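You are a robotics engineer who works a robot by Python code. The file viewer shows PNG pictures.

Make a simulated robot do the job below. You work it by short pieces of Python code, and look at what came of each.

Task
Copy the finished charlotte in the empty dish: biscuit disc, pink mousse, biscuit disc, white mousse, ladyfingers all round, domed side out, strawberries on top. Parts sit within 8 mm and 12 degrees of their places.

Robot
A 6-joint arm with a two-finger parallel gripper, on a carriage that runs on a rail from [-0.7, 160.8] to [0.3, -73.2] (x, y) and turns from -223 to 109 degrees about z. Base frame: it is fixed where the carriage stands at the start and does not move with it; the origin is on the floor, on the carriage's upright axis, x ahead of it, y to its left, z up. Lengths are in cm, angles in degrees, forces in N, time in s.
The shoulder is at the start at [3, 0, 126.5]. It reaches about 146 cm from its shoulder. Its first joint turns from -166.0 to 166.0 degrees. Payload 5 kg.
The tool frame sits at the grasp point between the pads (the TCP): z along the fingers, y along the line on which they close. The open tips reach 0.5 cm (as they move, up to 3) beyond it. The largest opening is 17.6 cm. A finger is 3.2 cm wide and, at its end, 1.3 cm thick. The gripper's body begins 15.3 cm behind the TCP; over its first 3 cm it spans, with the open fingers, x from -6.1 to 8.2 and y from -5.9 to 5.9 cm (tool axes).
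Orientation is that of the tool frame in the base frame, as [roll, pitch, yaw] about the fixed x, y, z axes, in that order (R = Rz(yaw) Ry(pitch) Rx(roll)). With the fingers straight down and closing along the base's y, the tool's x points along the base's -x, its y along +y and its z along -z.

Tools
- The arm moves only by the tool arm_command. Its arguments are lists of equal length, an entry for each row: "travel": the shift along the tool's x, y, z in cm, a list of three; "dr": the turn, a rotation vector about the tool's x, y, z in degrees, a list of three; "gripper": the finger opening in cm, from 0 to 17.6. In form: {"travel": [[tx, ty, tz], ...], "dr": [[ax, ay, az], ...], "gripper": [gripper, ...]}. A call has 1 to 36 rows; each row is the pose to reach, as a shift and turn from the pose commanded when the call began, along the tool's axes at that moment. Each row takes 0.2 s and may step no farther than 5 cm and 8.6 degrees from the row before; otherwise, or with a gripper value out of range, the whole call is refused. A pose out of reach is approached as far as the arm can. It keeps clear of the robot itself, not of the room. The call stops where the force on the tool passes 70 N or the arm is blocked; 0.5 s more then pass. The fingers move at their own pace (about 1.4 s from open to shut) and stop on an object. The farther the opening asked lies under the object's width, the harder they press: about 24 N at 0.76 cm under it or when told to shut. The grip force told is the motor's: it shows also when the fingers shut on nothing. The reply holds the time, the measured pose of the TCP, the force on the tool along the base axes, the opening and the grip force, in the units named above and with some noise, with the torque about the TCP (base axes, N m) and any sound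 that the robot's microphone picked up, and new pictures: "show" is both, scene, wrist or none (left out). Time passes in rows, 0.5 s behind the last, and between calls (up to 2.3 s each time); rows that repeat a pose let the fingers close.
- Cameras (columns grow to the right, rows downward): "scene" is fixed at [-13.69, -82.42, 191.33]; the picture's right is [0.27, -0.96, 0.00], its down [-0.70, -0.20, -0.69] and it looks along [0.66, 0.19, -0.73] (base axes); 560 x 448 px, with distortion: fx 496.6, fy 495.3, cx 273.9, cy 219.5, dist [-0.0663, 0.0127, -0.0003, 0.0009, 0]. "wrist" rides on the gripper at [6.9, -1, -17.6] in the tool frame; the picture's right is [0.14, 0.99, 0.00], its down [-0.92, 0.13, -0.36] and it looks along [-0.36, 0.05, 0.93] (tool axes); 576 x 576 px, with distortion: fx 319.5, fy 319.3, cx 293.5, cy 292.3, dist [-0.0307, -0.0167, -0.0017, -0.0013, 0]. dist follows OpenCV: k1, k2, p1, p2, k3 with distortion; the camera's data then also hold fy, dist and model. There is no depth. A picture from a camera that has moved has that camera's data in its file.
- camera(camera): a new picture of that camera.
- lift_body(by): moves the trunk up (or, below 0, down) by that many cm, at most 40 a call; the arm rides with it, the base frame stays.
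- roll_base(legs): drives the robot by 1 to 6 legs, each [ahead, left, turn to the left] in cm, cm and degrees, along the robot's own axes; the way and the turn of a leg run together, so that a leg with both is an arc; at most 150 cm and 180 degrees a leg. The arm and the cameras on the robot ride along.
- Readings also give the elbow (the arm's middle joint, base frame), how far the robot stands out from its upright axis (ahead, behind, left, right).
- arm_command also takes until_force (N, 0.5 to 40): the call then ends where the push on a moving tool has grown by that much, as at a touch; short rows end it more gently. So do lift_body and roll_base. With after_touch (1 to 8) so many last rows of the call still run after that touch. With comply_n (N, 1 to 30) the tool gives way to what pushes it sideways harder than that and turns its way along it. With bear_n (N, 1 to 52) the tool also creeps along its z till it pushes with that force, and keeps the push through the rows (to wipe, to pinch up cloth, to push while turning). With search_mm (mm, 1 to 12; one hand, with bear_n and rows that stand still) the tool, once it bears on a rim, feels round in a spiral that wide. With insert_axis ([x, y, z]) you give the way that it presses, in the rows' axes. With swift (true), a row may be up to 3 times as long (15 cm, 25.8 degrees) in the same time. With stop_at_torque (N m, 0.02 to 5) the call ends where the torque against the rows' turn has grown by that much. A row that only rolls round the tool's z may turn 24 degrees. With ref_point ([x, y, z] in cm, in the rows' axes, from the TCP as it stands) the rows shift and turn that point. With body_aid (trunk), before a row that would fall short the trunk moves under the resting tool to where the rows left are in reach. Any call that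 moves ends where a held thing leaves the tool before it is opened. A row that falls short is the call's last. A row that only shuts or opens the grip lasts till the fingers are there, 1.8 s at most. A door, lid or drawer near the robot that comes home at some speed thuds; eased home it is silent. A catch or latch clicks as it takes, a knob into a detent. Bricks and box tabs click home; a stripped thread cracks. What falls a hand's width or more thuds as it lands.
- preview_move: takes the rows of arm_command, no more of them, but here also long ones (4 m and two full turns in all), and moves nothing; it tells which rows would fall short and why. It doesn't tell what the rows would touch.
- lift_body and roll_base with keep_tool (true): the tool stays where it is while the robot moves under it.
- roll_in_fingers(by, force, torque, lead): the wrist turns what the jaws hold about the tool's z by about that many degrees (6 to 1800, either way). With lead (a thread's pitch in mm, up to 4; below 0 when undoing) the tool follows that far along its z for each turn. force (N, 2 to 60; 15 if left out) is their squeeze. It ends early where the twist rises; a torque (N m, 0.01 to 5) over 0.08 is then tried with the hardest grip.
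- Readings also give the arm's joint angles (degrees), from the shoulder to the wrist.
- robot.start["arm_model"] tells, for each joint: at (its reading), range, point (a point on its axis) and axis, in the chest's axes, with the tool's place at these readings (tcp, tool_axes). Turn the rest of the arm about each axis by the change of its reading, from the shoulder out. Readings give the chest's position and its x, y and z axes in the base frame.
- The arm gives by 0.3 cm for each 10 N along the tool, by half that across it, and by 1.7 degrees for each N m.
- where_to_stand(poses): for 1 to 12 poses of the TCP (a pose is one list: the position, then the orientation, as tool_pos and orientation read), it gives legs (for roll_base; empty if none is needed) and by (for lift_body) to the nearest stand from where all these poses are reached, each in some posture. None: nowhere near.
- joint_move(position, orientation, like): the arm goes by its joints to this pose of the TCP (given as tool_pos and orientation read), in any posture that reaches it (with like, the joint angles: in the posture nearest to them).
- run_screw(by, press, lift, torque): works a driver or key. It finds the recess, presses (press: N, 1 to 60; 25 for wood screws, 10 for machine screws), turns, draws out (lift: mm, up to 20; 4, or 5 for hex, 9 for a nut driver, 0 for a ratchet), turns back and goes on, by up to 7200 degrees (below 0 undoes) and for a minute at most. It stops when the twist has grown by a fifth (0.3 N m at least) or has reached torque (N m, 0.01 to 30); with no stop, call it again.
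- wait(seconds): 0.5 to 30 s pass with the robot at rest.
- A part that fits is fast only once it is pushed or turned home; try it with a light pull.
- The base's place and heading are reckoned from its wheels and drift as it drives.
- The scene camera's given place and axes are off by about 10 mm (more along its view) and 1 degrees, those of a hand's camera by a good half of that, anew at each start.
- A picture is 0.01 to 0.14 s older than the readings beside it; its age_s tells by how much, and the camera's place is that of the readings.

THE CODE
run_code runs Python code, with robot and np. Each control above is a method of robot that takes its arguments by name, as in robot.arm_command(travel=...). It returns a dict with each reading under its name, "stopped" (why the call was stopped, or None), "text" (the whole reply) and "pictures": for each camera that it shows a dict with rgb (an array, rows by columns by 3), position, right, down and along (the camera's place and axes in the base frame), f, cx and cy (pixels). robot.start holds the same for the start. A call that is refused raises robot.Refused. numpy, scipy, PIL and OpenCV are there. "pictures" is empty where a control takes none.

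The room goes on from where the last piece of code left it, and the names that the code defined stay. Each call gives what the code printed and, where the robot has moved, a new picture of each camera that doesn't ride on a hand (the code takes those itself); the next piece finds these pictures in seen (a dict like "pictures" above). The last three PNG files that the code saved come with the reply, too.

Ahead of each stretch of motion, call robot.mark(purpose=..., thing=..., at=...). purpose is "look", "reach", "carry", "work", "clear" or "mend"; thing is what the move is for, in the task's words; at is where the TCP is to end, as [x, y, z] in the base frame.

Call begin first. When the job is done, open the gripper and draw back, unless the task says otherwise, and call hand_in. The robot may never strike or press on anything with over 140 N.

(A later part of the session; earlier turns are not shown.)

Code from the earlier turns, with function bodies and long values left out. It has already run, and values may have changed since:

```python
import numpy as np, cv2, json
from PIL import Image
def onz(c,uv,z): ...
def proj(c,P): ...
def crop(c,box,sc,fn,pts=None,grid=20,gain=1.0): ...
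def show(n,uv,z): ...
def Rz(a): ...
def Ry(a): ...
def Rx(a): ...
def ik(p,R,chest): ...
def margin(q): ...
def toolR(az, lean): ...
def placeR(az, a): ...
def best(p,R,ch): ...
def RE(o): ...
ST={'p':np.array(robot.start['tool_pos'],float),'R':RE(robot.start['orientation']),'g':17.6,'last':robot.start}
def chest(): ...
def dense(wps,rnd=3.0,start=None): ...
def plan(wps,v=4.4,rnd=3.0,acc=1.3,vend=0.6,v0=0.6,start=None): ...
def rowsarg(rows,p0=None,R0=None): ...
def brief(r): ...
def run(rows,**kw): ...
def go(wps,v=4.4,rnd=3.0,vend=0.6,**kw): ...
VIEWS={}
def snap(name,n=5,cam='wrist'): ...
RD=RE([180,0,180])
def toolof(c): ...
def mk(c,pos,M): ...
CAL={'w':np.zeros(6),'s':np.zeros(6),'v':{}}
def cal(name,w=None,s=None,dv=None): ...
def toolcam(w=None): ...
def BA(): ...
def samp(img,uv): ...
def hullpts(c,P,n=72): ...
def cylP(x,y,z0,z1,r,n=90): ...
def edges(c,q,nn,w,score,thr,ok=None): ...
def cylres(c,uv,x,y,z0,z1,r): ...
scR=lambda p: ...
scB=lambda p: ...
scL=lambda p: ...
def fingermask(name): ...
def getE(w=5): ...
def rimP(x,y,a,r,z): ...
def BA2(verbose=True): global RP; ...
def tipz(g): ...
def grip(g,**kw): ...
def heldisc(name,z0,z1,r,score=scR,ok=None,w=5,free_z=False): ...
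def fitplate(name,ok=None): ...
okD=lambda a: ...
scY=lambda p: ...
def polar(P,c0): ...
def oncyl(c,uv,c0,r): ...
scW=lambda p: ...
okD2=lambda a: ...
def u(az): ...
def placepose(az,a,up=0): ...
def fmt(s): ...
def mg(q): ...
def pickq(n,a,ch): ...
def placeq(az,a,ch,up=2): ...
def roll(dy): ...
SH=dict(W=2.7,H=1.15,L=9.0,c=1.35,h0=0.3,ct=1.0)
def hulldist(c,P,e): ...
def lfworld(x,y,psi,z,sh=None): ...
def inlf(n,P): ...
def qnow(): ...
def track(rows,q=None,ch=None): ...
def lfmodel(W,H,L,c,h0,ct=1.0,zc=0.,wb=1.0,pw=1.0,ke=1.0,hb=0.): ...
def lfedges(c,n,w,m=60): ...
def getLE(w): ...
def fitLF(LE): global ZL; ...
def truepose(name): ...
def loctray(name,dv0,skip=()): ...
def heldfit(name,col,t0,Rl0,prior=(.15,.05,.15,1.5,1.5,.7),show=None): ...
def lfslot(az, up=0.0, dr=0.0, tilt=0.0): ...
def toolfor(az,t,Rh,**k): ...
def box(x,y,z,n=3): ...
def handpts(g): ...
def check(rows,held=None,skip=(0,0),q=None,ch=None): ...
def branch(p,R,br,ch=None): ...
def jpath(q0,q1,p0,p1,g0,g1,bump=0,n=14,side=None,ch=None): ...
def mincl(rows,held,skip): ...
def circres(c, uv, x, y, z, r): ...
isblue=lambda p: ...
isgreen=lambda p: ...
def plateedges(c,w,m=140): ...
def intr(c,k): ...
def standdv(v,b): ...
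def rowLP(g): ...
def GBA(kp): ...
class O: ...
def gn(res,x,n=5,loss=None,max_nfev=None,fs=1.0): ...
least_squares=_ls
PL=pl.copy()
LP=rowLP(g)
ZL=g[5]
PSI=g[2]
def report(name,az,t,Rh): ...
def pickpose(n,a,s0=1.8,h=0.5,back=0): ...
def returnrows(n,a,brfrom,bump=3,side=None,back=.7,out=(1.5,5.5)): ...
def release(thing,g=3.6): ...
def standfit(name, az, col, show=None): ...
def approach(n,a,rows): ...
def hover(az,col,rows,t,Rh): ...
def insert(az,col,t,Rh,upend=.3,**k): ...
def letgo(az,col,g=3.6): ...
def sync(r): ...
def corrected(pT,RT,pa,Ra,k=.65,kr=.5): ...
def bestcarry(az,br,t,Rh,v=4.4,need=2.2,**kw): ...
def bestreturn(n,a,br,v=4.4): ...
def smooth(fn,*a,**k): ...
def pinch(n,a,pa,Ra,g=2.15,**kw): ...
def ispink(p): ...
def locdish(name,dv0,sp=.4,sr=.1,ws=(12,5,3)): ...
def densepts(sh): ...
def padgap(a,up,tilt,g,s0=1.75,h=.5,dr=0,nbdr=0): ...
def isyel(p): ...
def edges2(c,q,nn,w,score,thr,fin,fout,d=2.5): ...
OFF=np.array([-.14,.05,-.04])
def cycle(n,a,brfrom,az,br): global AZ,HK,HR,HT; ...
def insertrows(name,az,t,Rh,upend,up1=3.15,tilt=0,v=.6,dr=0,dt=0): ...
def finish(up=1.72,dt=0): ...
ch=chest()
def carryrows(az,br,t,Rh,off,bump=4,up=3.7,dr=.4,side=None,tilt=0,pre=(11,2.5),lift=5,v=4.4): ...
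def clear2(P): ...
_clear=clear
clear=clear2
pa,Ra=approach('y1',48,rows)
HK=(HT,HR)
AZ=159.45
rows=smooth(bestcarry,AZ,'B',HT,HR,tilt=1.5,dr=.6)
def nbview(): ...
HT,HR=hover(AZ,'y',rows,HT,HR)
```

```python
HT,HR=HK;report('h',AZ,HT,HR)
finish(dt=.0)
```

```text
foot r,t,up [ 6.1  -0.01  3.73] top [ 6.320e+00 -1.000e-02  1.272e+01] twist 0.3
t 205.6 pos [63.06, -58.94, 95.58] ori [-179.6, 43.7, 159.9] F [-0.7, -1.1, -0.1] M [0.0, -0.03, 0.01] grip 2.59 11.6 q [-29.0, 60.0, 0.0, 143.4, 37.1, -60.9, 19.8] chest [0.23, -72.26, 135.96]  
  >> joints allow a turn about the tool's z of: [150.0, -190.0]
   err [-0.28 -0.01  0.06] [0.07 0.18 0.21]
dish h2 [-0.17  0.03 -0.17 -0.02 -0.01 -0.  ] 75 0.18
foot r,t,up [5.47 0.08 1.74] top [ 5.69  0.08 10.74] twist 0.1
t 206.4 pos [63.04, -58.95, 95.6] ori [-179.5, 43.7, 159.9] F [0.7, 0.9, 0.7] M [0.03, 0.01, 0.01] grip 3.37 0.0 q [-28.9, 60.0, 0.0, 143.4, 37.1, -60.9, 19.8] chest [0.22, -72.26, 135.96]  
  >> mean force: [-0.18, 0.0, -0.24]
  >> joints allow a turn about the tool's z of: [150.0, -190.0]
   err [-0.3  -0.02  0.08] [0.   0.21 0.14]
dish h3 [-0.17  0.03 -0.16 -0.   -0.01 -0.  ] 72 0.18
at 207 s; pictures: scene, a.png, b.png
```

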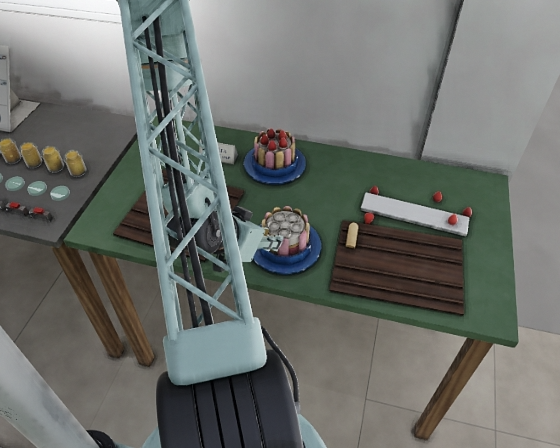

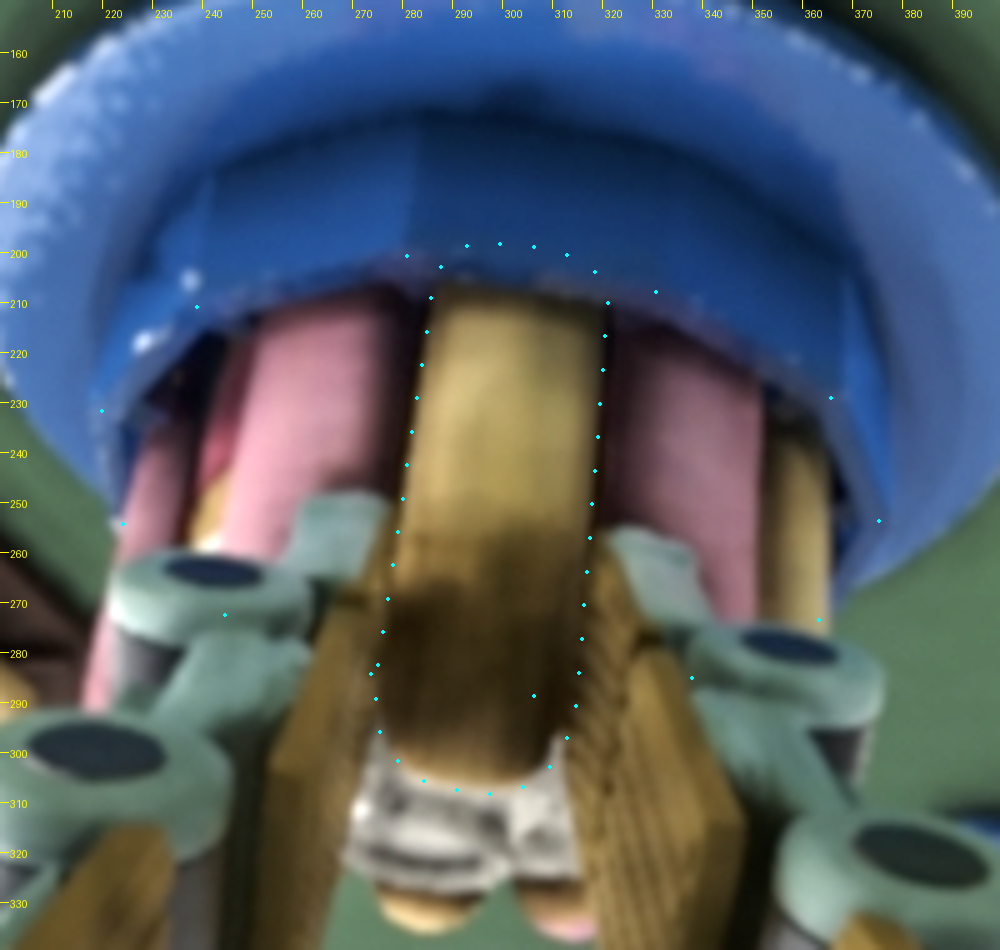

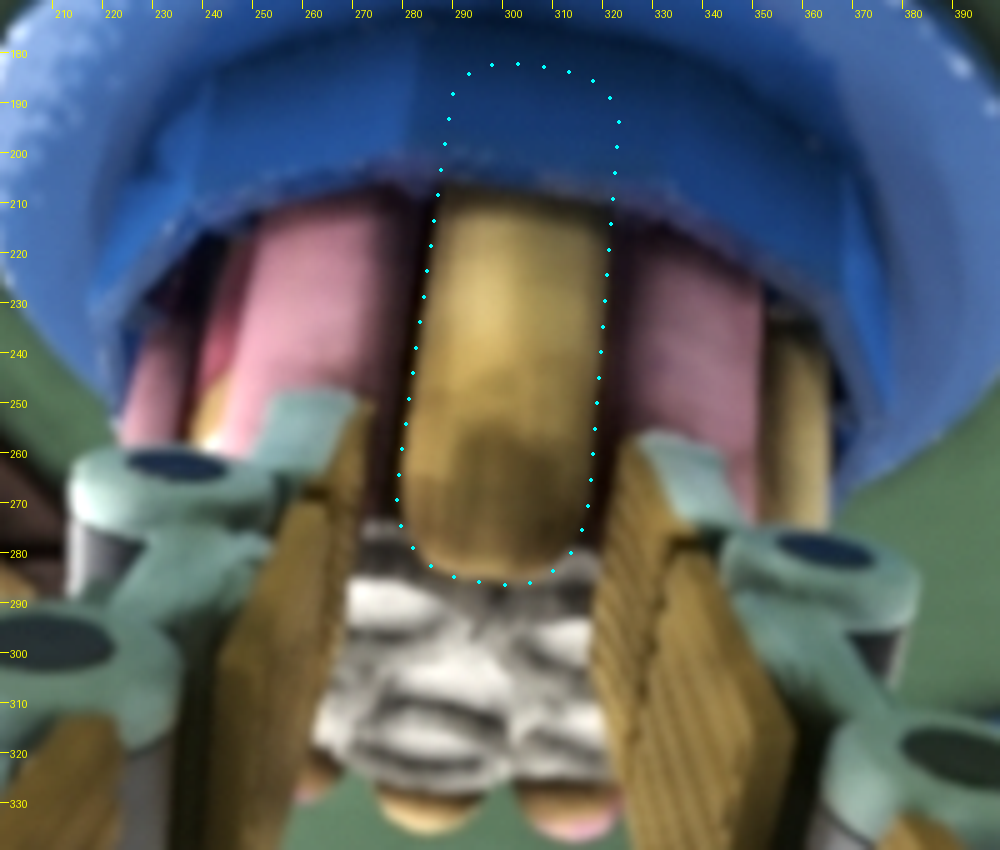

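```python
def bestreturn(n,a,br,v=4.4):
    for bump in(1,2,3,4,5,6,8):
        R0=ST['R'];p0=ST['p']+[0,0,4.5]
        p2,R2=pickpose(n,a,back=.7);p2=p2-OFF;p1=p2-1.5*R2[:,2]+[0,0,4.5]
        W=[(p0,R0,3.9)]+jpath(branch(p0,R0,br),branch(p1,R2,'A'),p0,p1,3.9,3.9,bump);W[-1]=(p1,R2,3.9);W.append((p2,R2,3.9))
        rows=plan(W,rnd=2.5,vend=.3,v=v);m=mincl(rows,None,(3,4))
        if m>=2.2: break
    print('bump',bump,'clear',round(m,1));Q=check(rows,None,skip=(3,4));tx=robot.preview_move(**rowsarg(rows))['text'];print(tx);assert tx.startswith('every row') and m>1.2
    return rows
rows=smooth(bestreturn,'y0',48,'B')
pa,Ra=approach('y0',48,rows)
VIEWS['ky0']=VIEWS['k'];CAL['v']['ky0']=CAL['v']['k'];crop(cal('ky0'),(100,150,500,500),3,'c.png',gain=1.3)
HT,HR=pinch('y0',48,pa,Ra);print(HT);HK=(HT,HR);AZ=219.45
rows=smooth(bestcarry,AZ,'B',HT,HR,tilt=1.5,dr=.6)
```

```text
bump 3 clear 2.5
rows 20 margin 2.6 dqmax [ 5.  6. 12.  4. 11.  2.] end [ 3. 86. 43. -4. 99. -4.] {'cake': (2.5, 3), 'tray': (5.7, 15)}
every row is in reach
 min q5 5.2
t 211.0 pos [83.0, -78.83, 88.37] ori [-179.8, -48.3, -177.6] F [-0.1, 1.0, 0.4] M [-0.02, 0.07, 0.01] grip 3.9 0.1 q [3.1, 85.7, 0.0, 42.9, -4.3, 99.4, -4.4] chest [0.23, -72.26, 135.96]  
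  >> joints allow a turn about the tool's z of: [170.0, -160.0]
   err [-0.08  0.07  0.03] [-0.15  0.29 -0.01]
loc [ 0.07 -0.01 -0.06  0.   -0.   -0.  ] n 26 res 0.14
off [ 0.    0.1  -0.11] [-0.16  0.35  0.05]
t 212.4 pos [82.48, -78.94, 87.91] ori [180.0, -47.9, -177.4] F [0.0, 1.1, -0.3] M [0.02, -0.07, 0.02] grip 2.62 11.6 q [3.3, 85.1, 0.0, 44.9, -4.3, 97.7, -4.4] chest [0.22, -72.26, 135.96]  
  >> joints allow a turn about the tool's z of: [170.0, -160.0]
   err [-0.08  0.08 -0.05] [-0.07  0.07  0.07]
loc [ 0.03 -0.05  0.04  0.    0.    0.  ] n 23 res 0.13
off [-0.01 -0.04 -0.03] [-0.04 -0.06 -0.  ]
held [-0.01 -0.03 -0.01 -0.08 -0.03 -0.29] 59 0.11
[-1.81146927 -0.06119927  1.32342727]
bump 4 (11.5, 2.5) clear 2.7
rows 21 margin 2.8 dqmax [ 3.  6. 10.  5. 11.  5.] end [ 12.  58. 144. -39. -59. -20.] {'cake': (2.7, 16)}
every row is in reach
 min q5 3.1
at 212 s; pictures: scene, c.png, k.png
```

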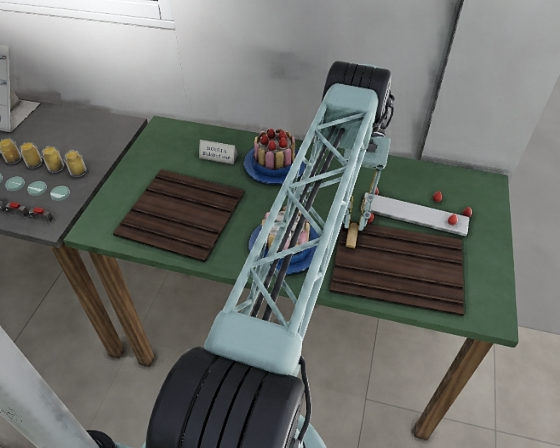

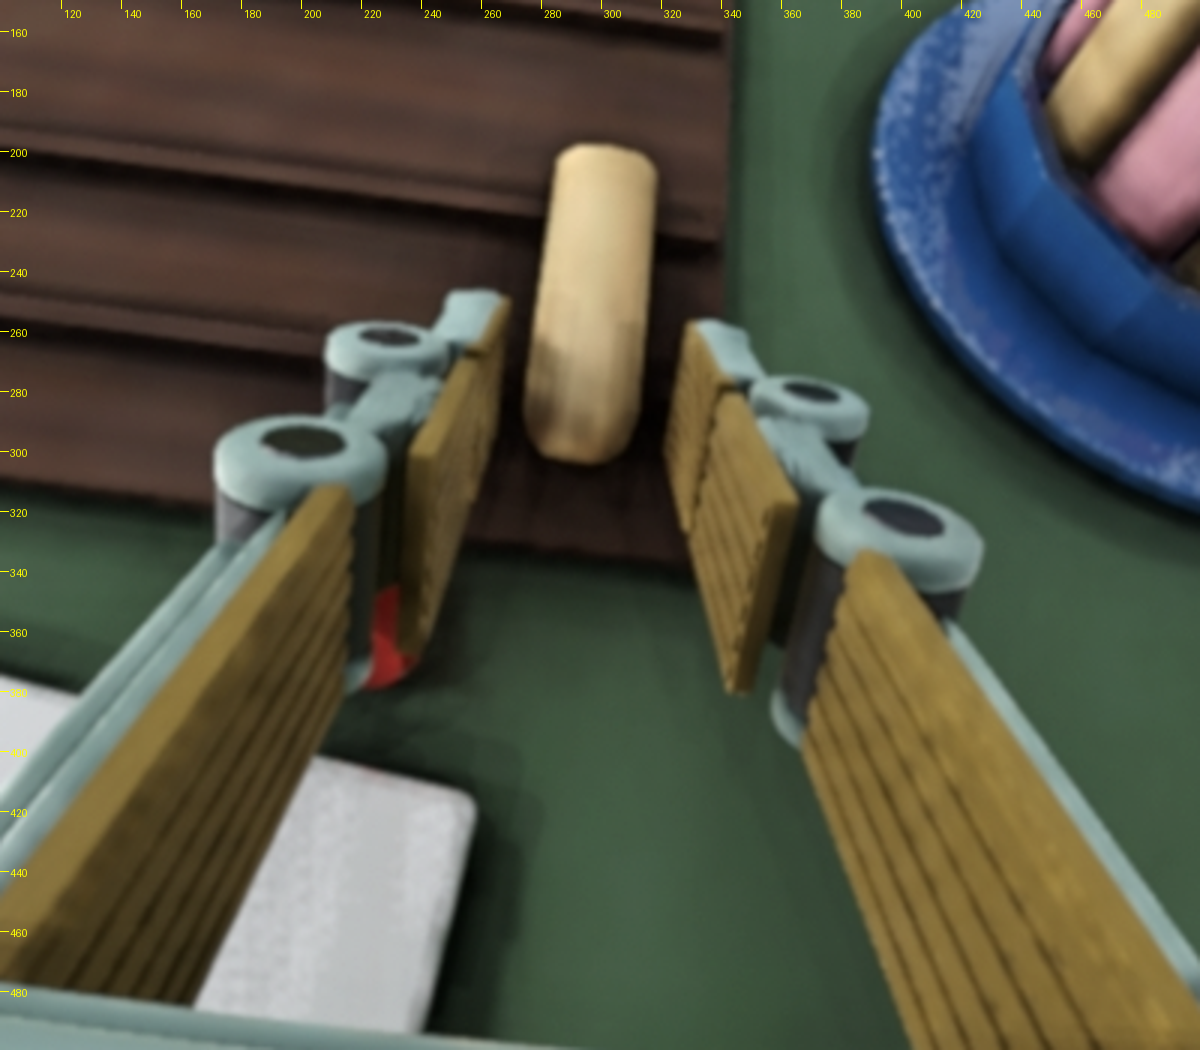

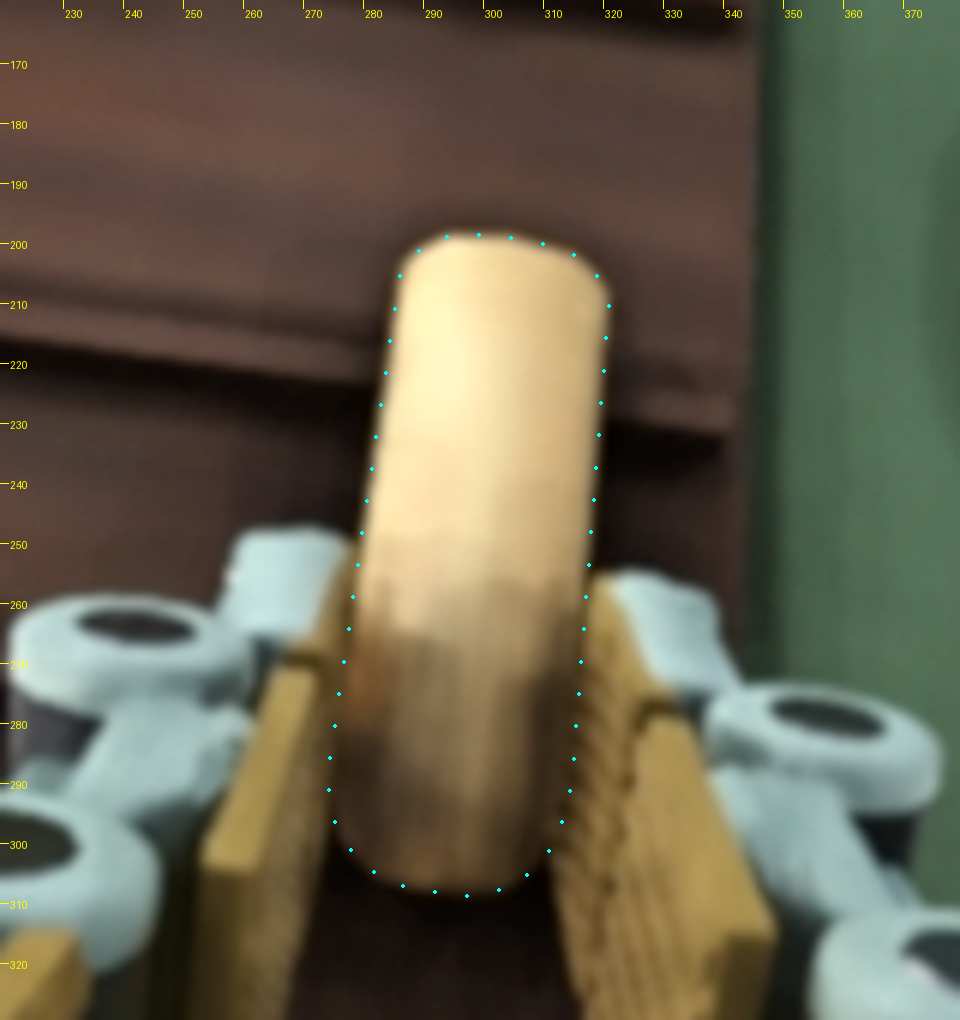

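```python
HT,HR=hover(AZ,'y',rows,HT,HR);nbview();report('h',AZ,*HK)
```

```text
t 217.1 pos [64.06, -67.09, 97.37] ori [-180.0, 43.8, -140.4] F [0.7, 0.0, -0.6] M [0.0, -0.02, 0.0] grip 2.62 11.4 q [12.5, 57.8, 0.0, 144.1, -39.2, -59.2, -20.0] chest [0.25, -72.26, 135.96]  
  >> joints allow a turn about the tool's z of: [190.0, -150.0]
   err [-0.1   0.01 -0.1 ] [ 0.39 -0.03  0.12]
dish h [-0.06  0.04  0.07 -0.04 -0.07 -0.  ] 98 0.22
held [ 0.13  0.03 -0.26 -0.18  3.45  0.61] 53 0.24
foot r,t,up [ 6.24 -0.1   3.86] top [ 5.96 -0.17 12.86] twist -0.1
foot r,t,up [ 6.06 -0.14  3.75] top [ 6.31 -0.12 12.74] twist 0.1
at 217 s; pictures: scene, a.png, b.png
```

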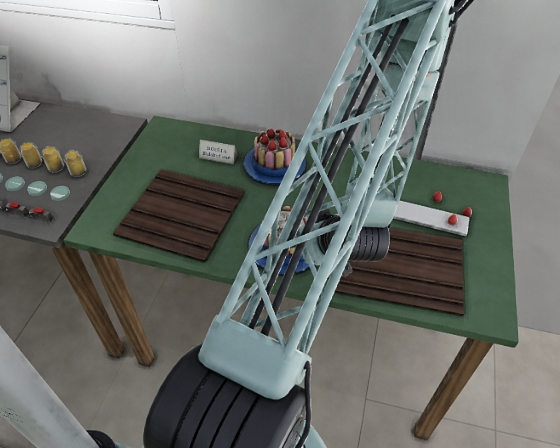

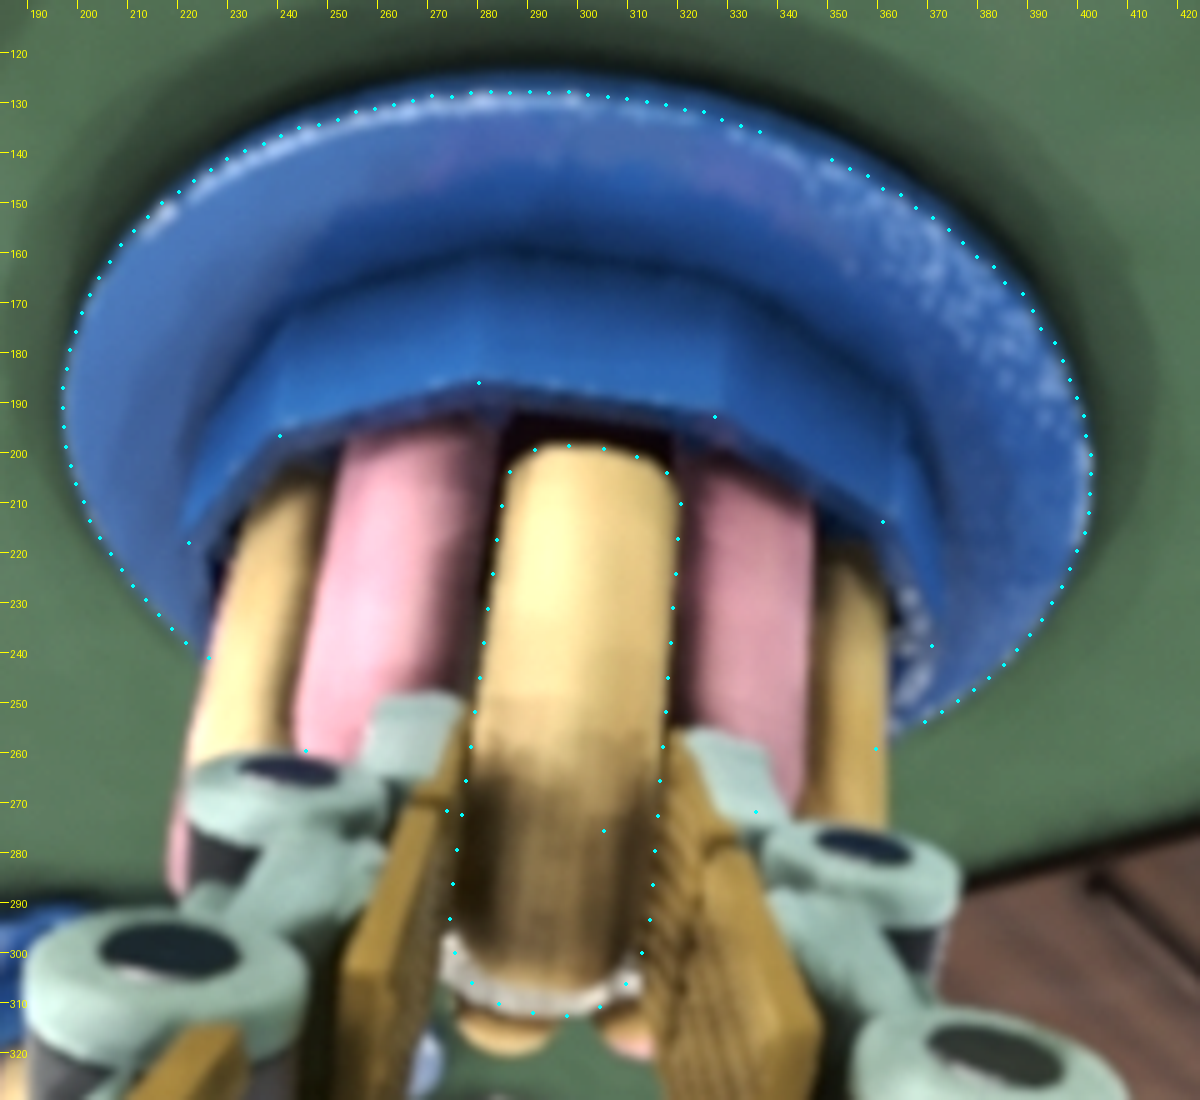

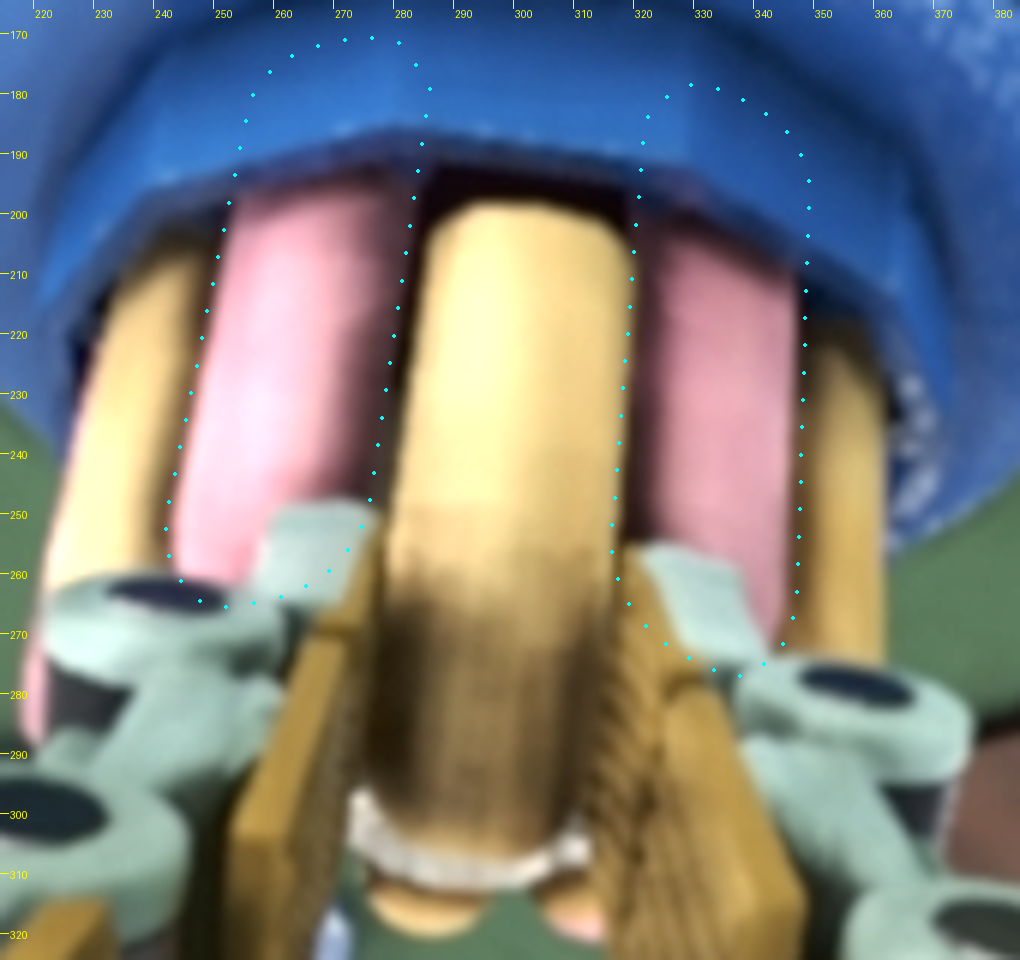

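```python
HT,HR=HK
finish(dt=.04)
```

```text
t 218.5 pos [64.66, -66.93, 95.43] ori [-179.6, 43.5, -140.1] F [-0.4, 1.5, 0.1] M [0.1, 0.01, 0.05] grip 2.62 11.4 q [12.0, 59.8, 0.0, 142.6, -38.4, -59.6, -20.6] chest [0.22, -72.25, 135.96]  
  >> joints allow a turn about the tool's z of: [190.0, -150.0]
   err [-0.08 -0.13 -0.02] [0.07 0.02 0.19]
dish h2 [ 0.09  0.23  0.26 -0.99  1.11  0.  ] 101 0.2
foot r,t,up [5.32 0.1  1.93] top [ 5.32  0.09 10.93] twist 0.2
t 219.3 pos [64.66, -66.95, 95.44] ori [-179.6, 43.6, -140.1] F [0.5, -0.6, 0.6] M [0.01, 0.01, 0.02] grip 3.37 0.1 q [12.0, 59.8, 0.0, 142.6, -38.5, -59.6, -20.5] chest [0.22, -72.26, 135.96]  
  >> mean force: [0.15, 0.01, 0.21]
  >> joints allow a turn about the tool's z of: [190.0, -150.0]
   err [-0.08 -0.15 -0.01] [ 0.14 -0.05  0.19]
dish h3 [ 0.08  0.23  0.25 -0.99  1.07 -0.  ] 101 0.22
at 220 s; pictures: scene, a.png, b.png
```

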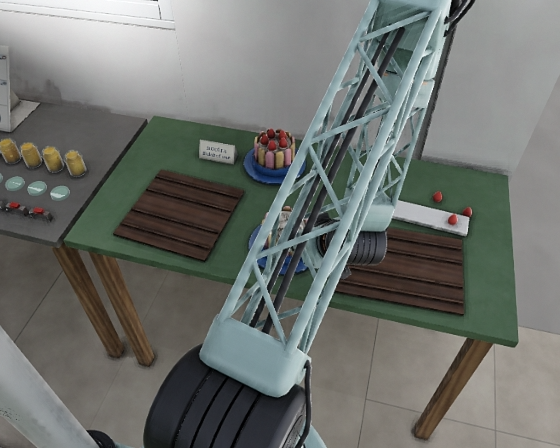

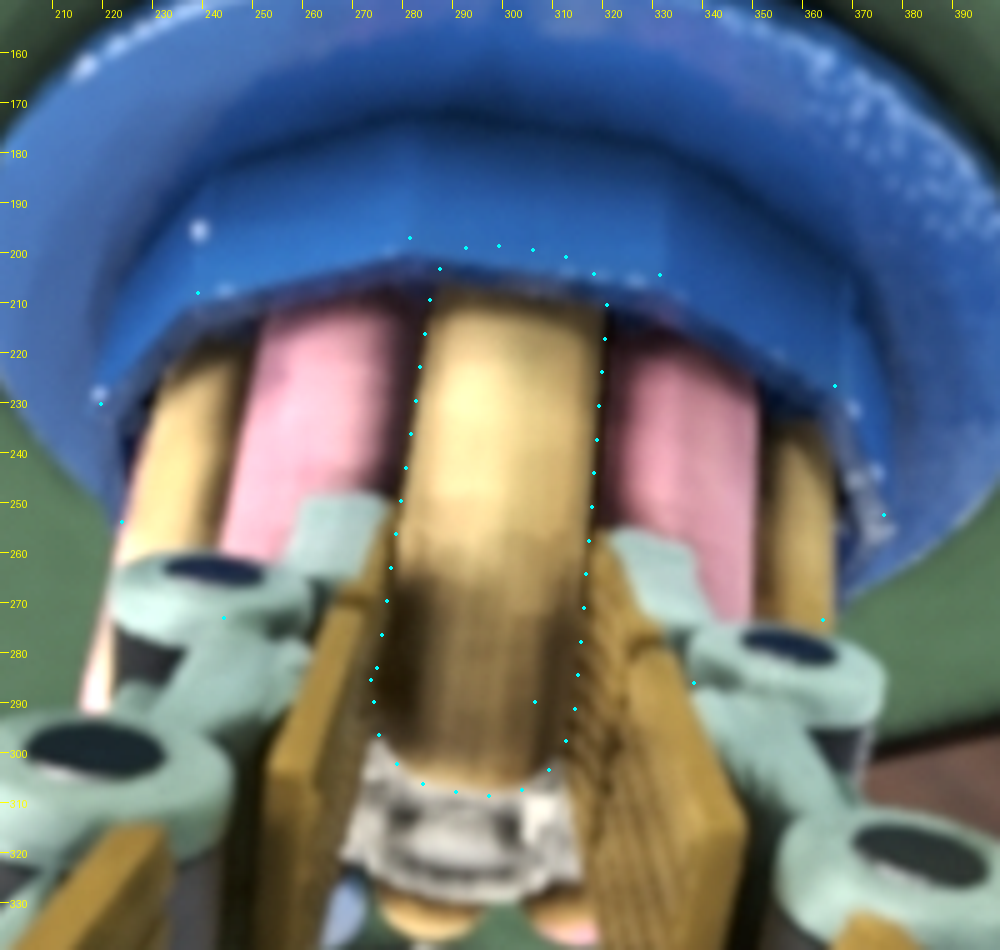

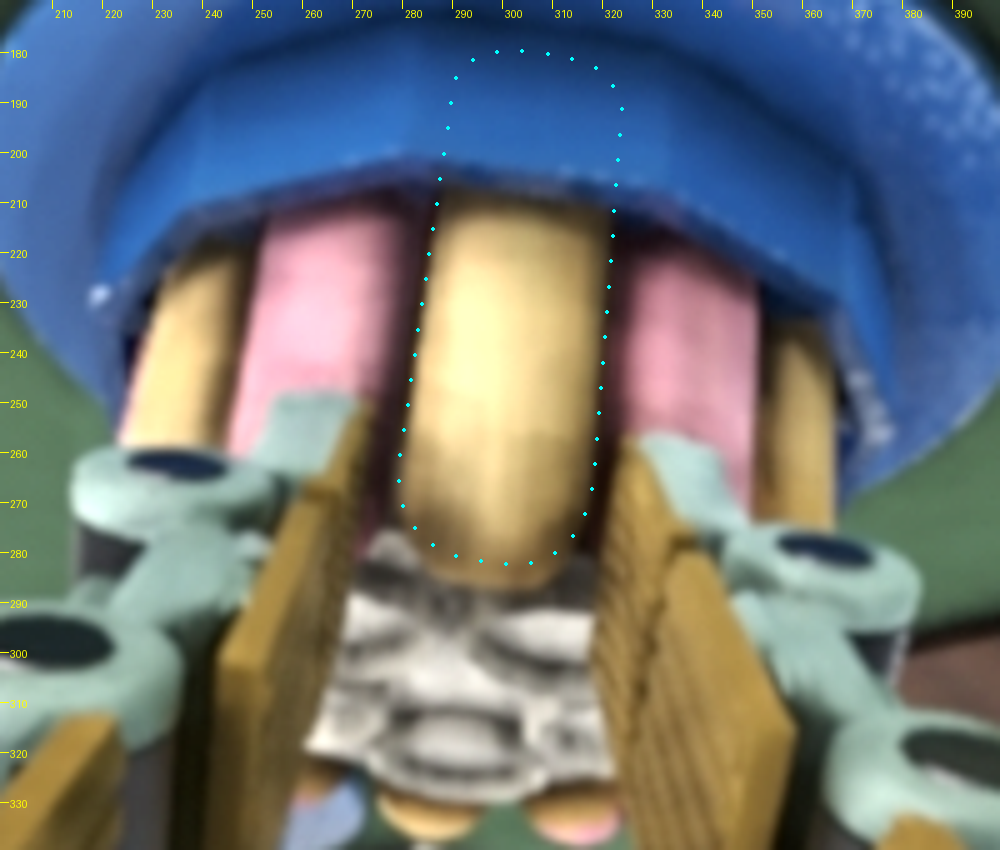

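```python
def locdish(name,dv0,sp=.4,sr=.1,ws=(12,5,3)):
    dv=np.array(dv0,float);dv[3:]=0;d0=dv.copy()
    for w in tuple(ws)+(2,):
        e=plateedges(cal(name,dv=dv),w)
        o=least_squares(lambda x:np.r_[circres(cal(name,dv=np.r_[x,0,0,0]),e,*PL),(x-d0[:3])/.2*.3],dv[:3],loss='soft_l1',f_scale=.3);dv=np.r_[o.x,0,0,0]
    CAL['v'][name]=dv;print('dish',name,dv.round(2),len(e),np.median(np.abs(o.fun)).round(2));return e
locdish('h3',np.r_[OFF,0,0,0],ws=(4,3));standfit('h3',AZ,'y','c.png')
ZT=84.15
SP=np.array([.9,1.33,.8,3.2,1.15,.8,.35])  # base r, widest r, its height, height, r at 1/3, 2/3 of the rest, near the tip
def sbmodel(s,n=24):
    zs=[0,s[2]*.45,s[2],s[2]+(s[3]-s[2])/3,s[2]+(s[3]-s[2])*2/3,s[3]-.12,s[3]];rs=[s[0],s[0]*.25+s[1]*.75,s[1],s[4],s[5],s[6],s[6]*.4]
    a=np.linspace(0,2*np.pi,n,endpoint=False);return np.concatenate([np.c_[r*np.cos(a),r*np.sin(a),np.full(n,z)] for r,z in zip(rs,zs)])
def axisR(az,el): return Rz(az)@Ry(90-el)
SB={'a':[97.7,-82.7,ZT],'b':[100.1,-101.6,ZT],'c':[96.2,-110.5,ZT],'d':[91,-106.3,85.5]};LY=np.array([87.3,-82.8,85.4,180,-18])
def sbw(n): return sbmodel(SP)+SB[n] if n!='l' else sbmodel(SP)@axisR(*LY[3:]).T+LY[:3]
scS=lambda p:p[...,0]-p[...,1]
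def redblobs(c,minarea=25):
    im=c['rgb'].astype(float);m=((im[...,0]>im[...,1]*1.9)&(im[...,0]>im[...,2]*1.9)&(im[...,0]>50)).astype(np.uint8)
    n,l,st,ce=cv2.connectedComponentsWithStats(m);return [(ce[i].round(1).tolist(),int(st[i,4])) for i in range(1,n) if st[i,4]>=minarea]
for v in('S0','t1','t2','v1'): print(v,redblobs(cal(v)))
from PIL import ImageDraw
def tiles(items,fn,half=22,sc=8,gain=1.3):
    ims=[]
    for c,P in items:
        m=proj(c,P).mean(0);x,y=int(m[0]),int(m[1]);crop(c,(x-half,y-half,x+half,y+half),sc,'/tmp/t.png',pts=hullpts(c,P,30)[0],gain=gain,grid=10);ims.append(np.array(Image.open('/tmp/t.png')))
    while len(ims)%5: ims.append(ims[0]*0)
    Image.fromarray(np.concatenate([np.concatenate(ims[i:i+5],1) for i in range(0,len(ims),5)],0)).save(fn)
tiles([(cal(v),sbw(n)) for v in('S0','t1','t2') for n in'abcdl'],'a.png')
```

```text
dish h3 [-0.19 -0.   -0.02  0.    0.    0.  ] 83 0.2
S0 [([268.6, 139.8], 152), ([282.0, 139.3], 102), ([373.8, 190.0], 33), ([437.1, 196.6], 53), ([14.1, 205.1], 47), ([466.8, 211.8], 40), ([368.3, 217.6], 76), ([452.1, 219.3], 55)]
t1 [([392.2, 369.2], 435), ([207.1, 371.3], 311), ([173.1, 393.5], 266), ([233.2, 428.5], 277), ([366.4, 437.0], 222)]
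t2 [([208.3, 247.6], 216), ([183.0, 252.6], 127), ([361.2, 257.5], 209), ([466.2, 360.4], 424)]
v1 [([98.3, 394.6], 206), ([339.4, 490.1], 696), ([305.0, 492.2], 280)]
at 220 s; pictures: c.png, t.png, a.png
```

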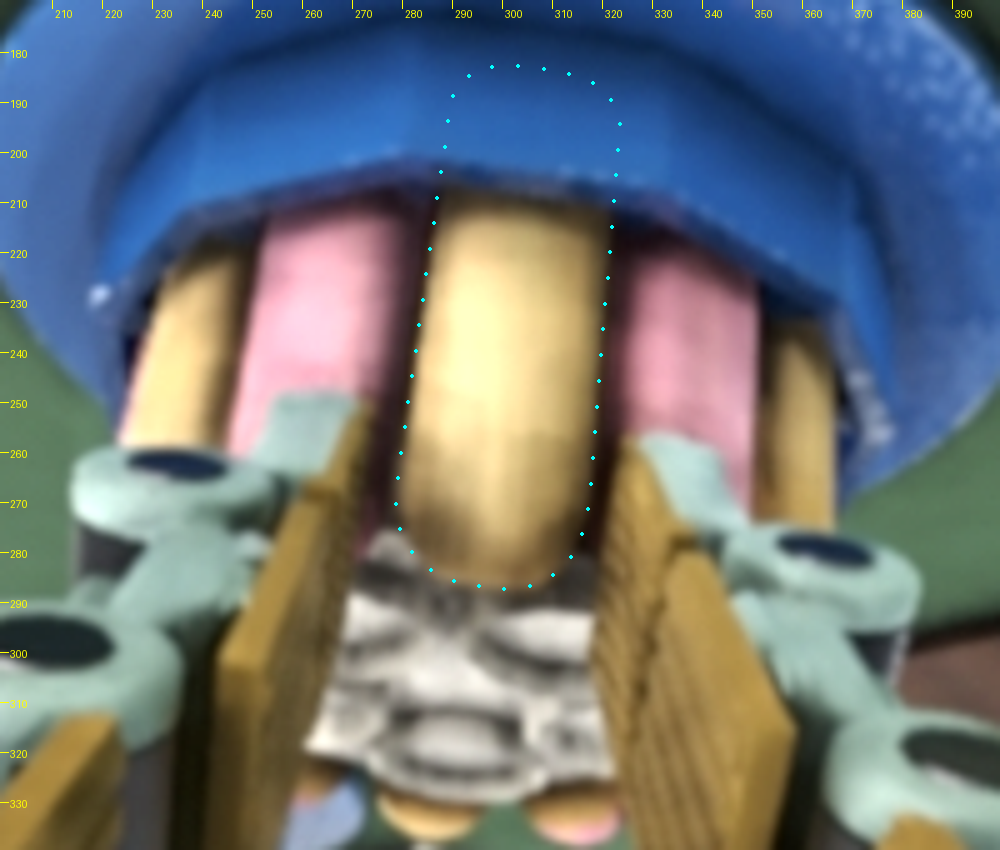

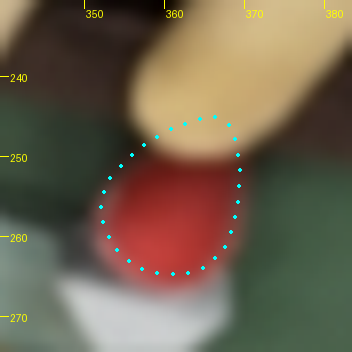

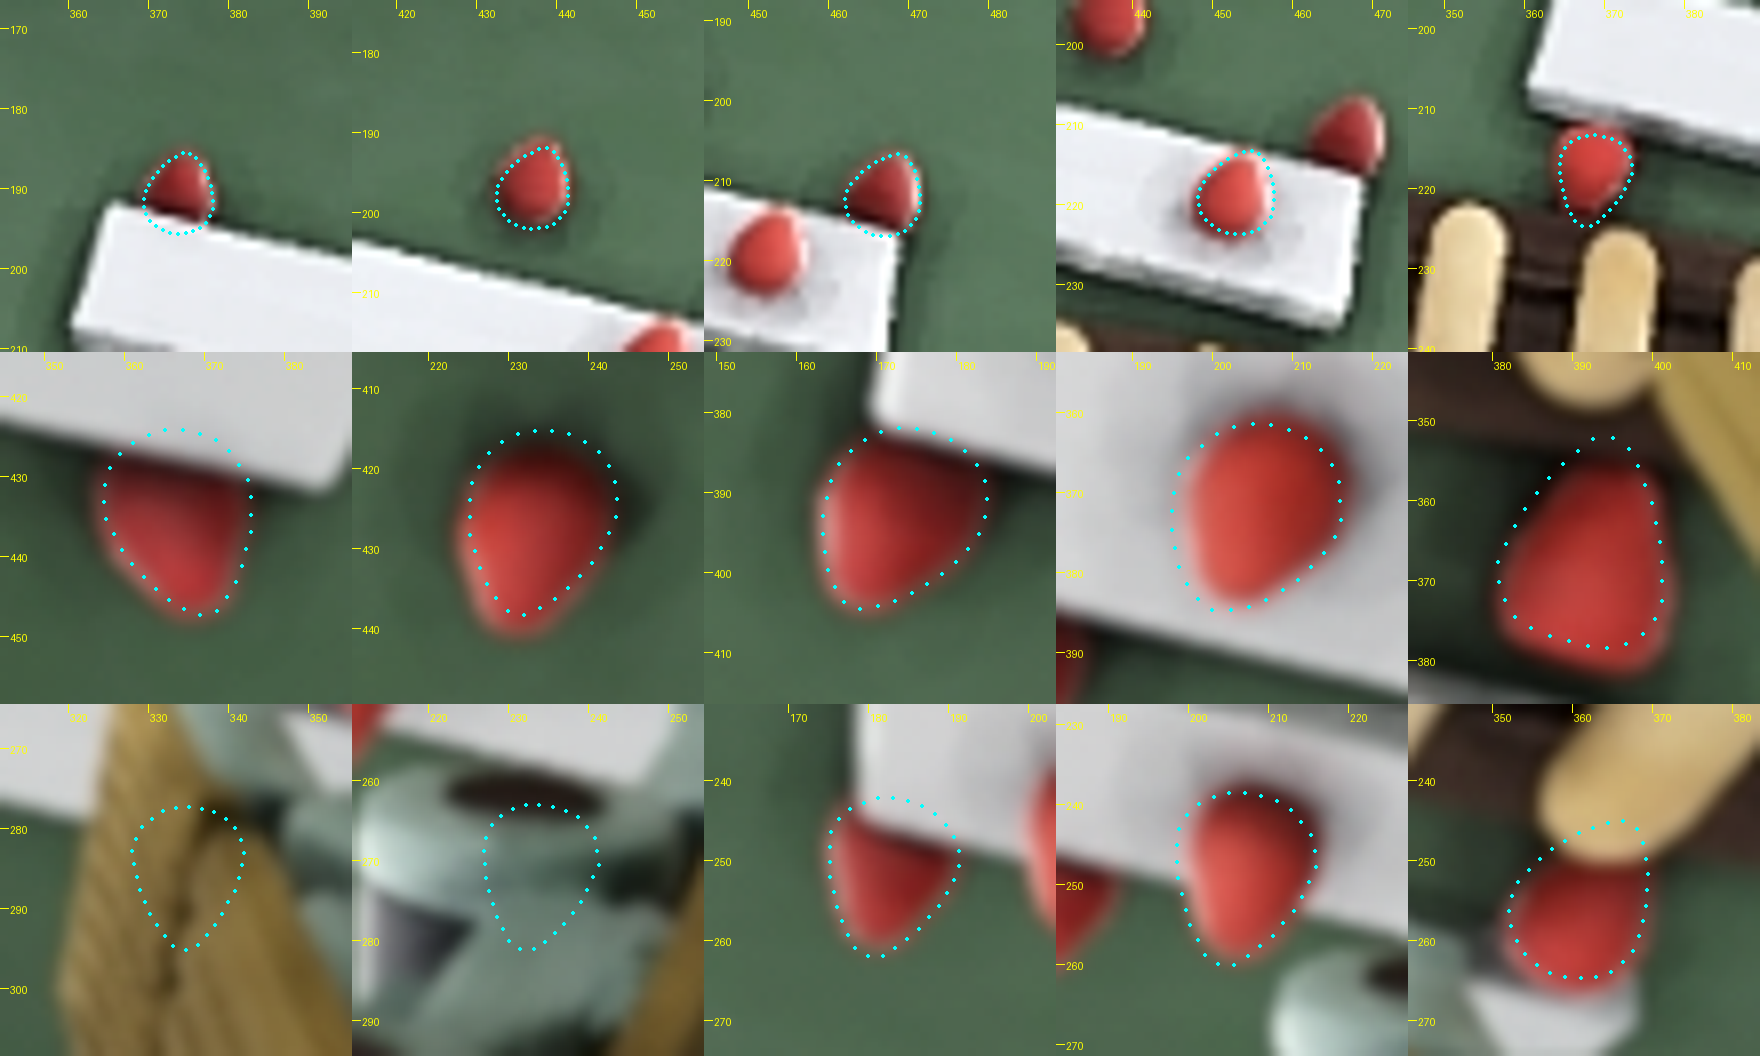

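```python
isred=lambda p:(p[0]>p[1]*1.6)&(p[0]>p[2]*1.6)&(p[0]>35)
def sbedges(c,P,w,n=None,m=40,ok=None):
    q,nn=hullpts(c,P,m);d=1.5 if c['rgb'].shape[0]==448 else 2.5
    def fout(o,i):
        if isred(o): return False
        if n in('a','c') and min(o)>110: return False       # the slab stands in front
        if o[0]>70 and o[0]>o[2]*1.35 and o[1]>o[2]*1.15: return False   # biscuit or pad in front
        return True
    return edges2(c,q,nn,w,lambda p:200*(p[...,0]-p[...,1])/(p[...,0]+p[...,1]+60),6,isred,fout,d=d)
SV=[(n,v) for v in('S0','t1') for n in'abcdl']+[('c','t2'),('d','t2'),('l','t2'),('a','v1')]
def fitSB(w):
    global SP,LY,ZT
    EE={(n,v):sbedges(cal(v),sbw(n),w if v!='S0' else w*.6,n) for n,v in SV};C={v:cal(v) for n,v in SV};S_=SP.copy()
    def res(x):
        s=x[:7];M=sbmodel(s);P={n:M+[*x[7+2*i:9+2*i],x[15] if n!='d' else x[16]] for i,n in enumerate('abcd')};P['l']=M@axisR(*x[20:22]).T+x[17:20]
        return np.concatenate([hulldist(C[v],P[n],e)-x[22] for (n,v),e in EE.items() if len(e)]+[(s-S_)/.3,[(P['l'][:,2].min()-x[15])/.05,(x[15]-84.15)/.2,x[22]/.15]])
    x=np.r_[SP,np.array([SB[n][:2] for n in'abcd']).ravel(),ZT,SB['d'][2],LY,0]
    o=least_squares(res,x,loss='soft_l1',f_scale=.4);x=o.x;SP=x[:7];ZT=x[15];LY=x[17:22]
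    for i,n in enumerate('abcd'):SB[n]=np.r_[x[7+2*i:9+2*i],x[15] if n!='d' else x[16]]
    print(SP.round(2),{n:SB[n].round(2).tolist() for n in SB},LY.round(2),x[22].round(2),np.median(np.abs(o.fun)).round(2))
fitSB(4);fitSB(2.5)
tiles([(cal(v),sbw(n)) for n,v in SV],'a.png')
c=cal('t1');print('slab',onz(c,[(179,338),(170,380.5),(386,431.5),(405,395)],SB['d'][2]).round(2))
```

```text
[0.85 1.36 1.21 3.19 1.13 0.89 0.54] {'a': [97.97, -82.75, 83.87], 'b': [100.65, -101.69, 83.87], 'c': [96.32, -110.59, 83.87], 'd': [90.67, -106.09, 85.45]} [ 87.62 -82.67  85.56 179.96 -17.95] -0.13 0.45
[0.86 1.35 1.2  3.2  1.12 0.88 0.53] {'a': [97.96, -82.76, 83.85], 'b': [100.71, -101.7, 83.85], 'c': [96.35, -110.62, 83.85], 'd': [90.72, -106.14, 85.43]} [ 87.64 -82.7   85.43 178.3  -10.9 ] -0.05 0.36
slab [[  87.4  -110.28   85.43]
 [  94.13 -110.99   85.43]
 [  96.43  -80.31   85.43]
 [  89.78  -79.81   85.43]]
at 220 s; pictures: t.png, a.png
```

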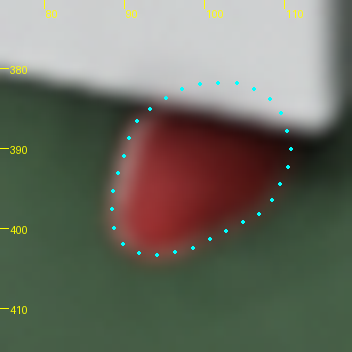

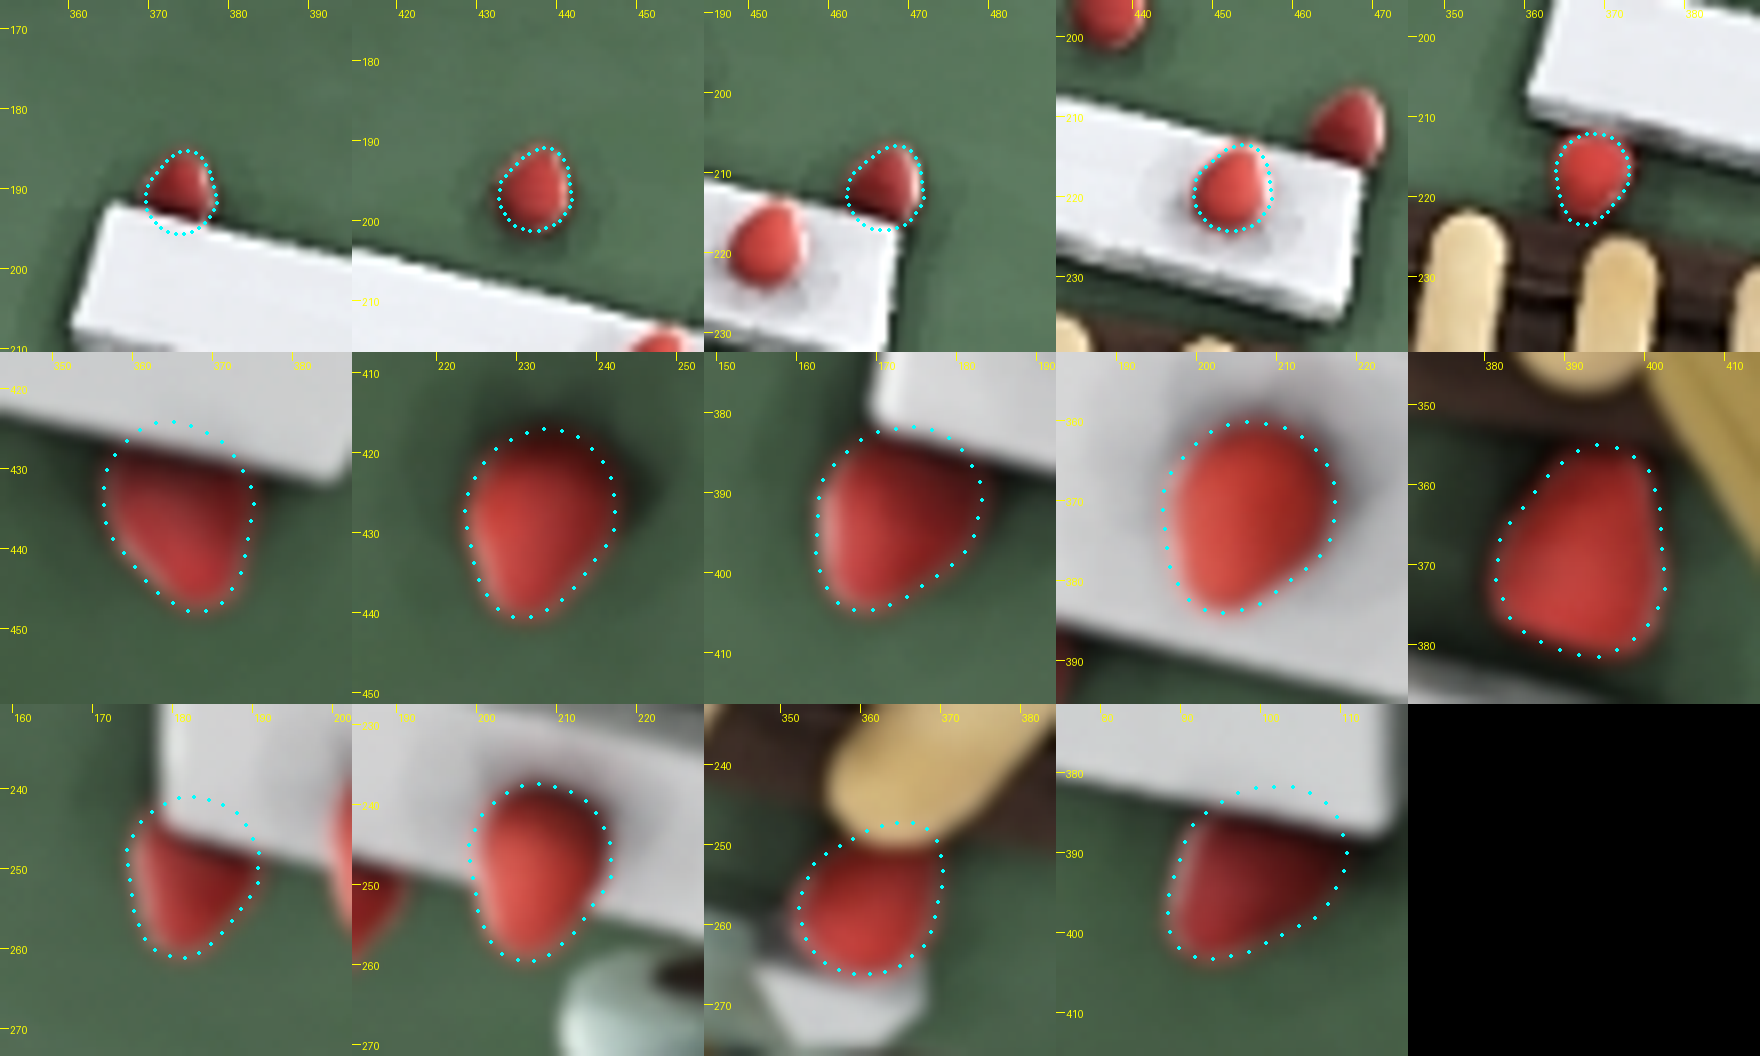

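```python
def downR(yaw,lean=0): return Rz(yaw)@Ry(lean)@RD    # lean>0: the hand leans toward its own 'ahead'
R1=downR(-1,-12);p1=np.array([85.0,-82.7,94.5])-OFF
def toprows(p1,R1,br0,g,v=4.4,lift=4.5,bump=2,br1='A'):
    p0=ST['p']+[0,0,lift];R0=ST['R'];pm=p1+[0,0,3]
    W=[(p0,R0,ST['g'])]+jpath(branch(p0,R0,br0),branch(pm,R1,br1),p0,pm,ST['g'],g,bump);W[-1]=(pm,R1,g);W.append((p1,R1,g))
    rows=plan(W,rnd=2.5,vend=.4,v=v);Q=check(rows,None,skip=(3,0));tx=robot.preview_move(**rowsarg(rows))['text'];print(tx);assert tx.startswith('every row');return rows
rows=smooth(toprows,p1,R1,'B',6.0,bump=3)
robot.mark(purpose='reach',thing='strawberry',at=[85.5,-82.7,87.6])
r=run(rows)
c=snap('s1');locdish('s1',np.r_[OFF,0,0,0],ws=(5,3));c=cal('s1')
crop(c,(0,0,576,576),2,'b.png',grid=50,gain=1.3)
m=proj(c,sbw('l')).mean(0).astype(int);crop(c,(m[0]-35,m[1]-35,m[0]+35,m[1]+35),12,'a.png',gain=1.8,grid=10,pts=hullpts(c,sbw('l'),40)[0])
S=snap('S',6,'scene');crop(S,(230,170,340,300),8,'c.png',gain=1.3)
```

```text
rows 13 margin 3.1 dqmax [2. 4. 5. 8. 8. 3.] end [  8.  55. 106.  10.   8. -17.] {'cake': (3.4, 3), 'tray': (4.9, 12), 'straw': (3.3, 12)}
every row is in reach
 min q5 2.8
t 222.8 pos [85.08, -82.77, 94.42] ori [-180.0, 12.0, 179.2] F [-0.6, 0.8, 0.0] M [-0.02, 0.0, -0.02] grip 5.96 0.1 q [8.1, 54.7, 0.0, 105.6, 10.6, 7.9, -17.5] chest [0.23, -72.25, 135.96]  
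  >> joints allow a turn about the tool's z of: [190.0, -160.0]
   err [-0.06 -0.02 -0.12] [-0.  -0.   0.2]
dish s1 [-0.21 -0.24  0.45  0.    0.    0.  ] 55 0.44
at 223 s; pictures: scene, b.png, a.png, c.png
```

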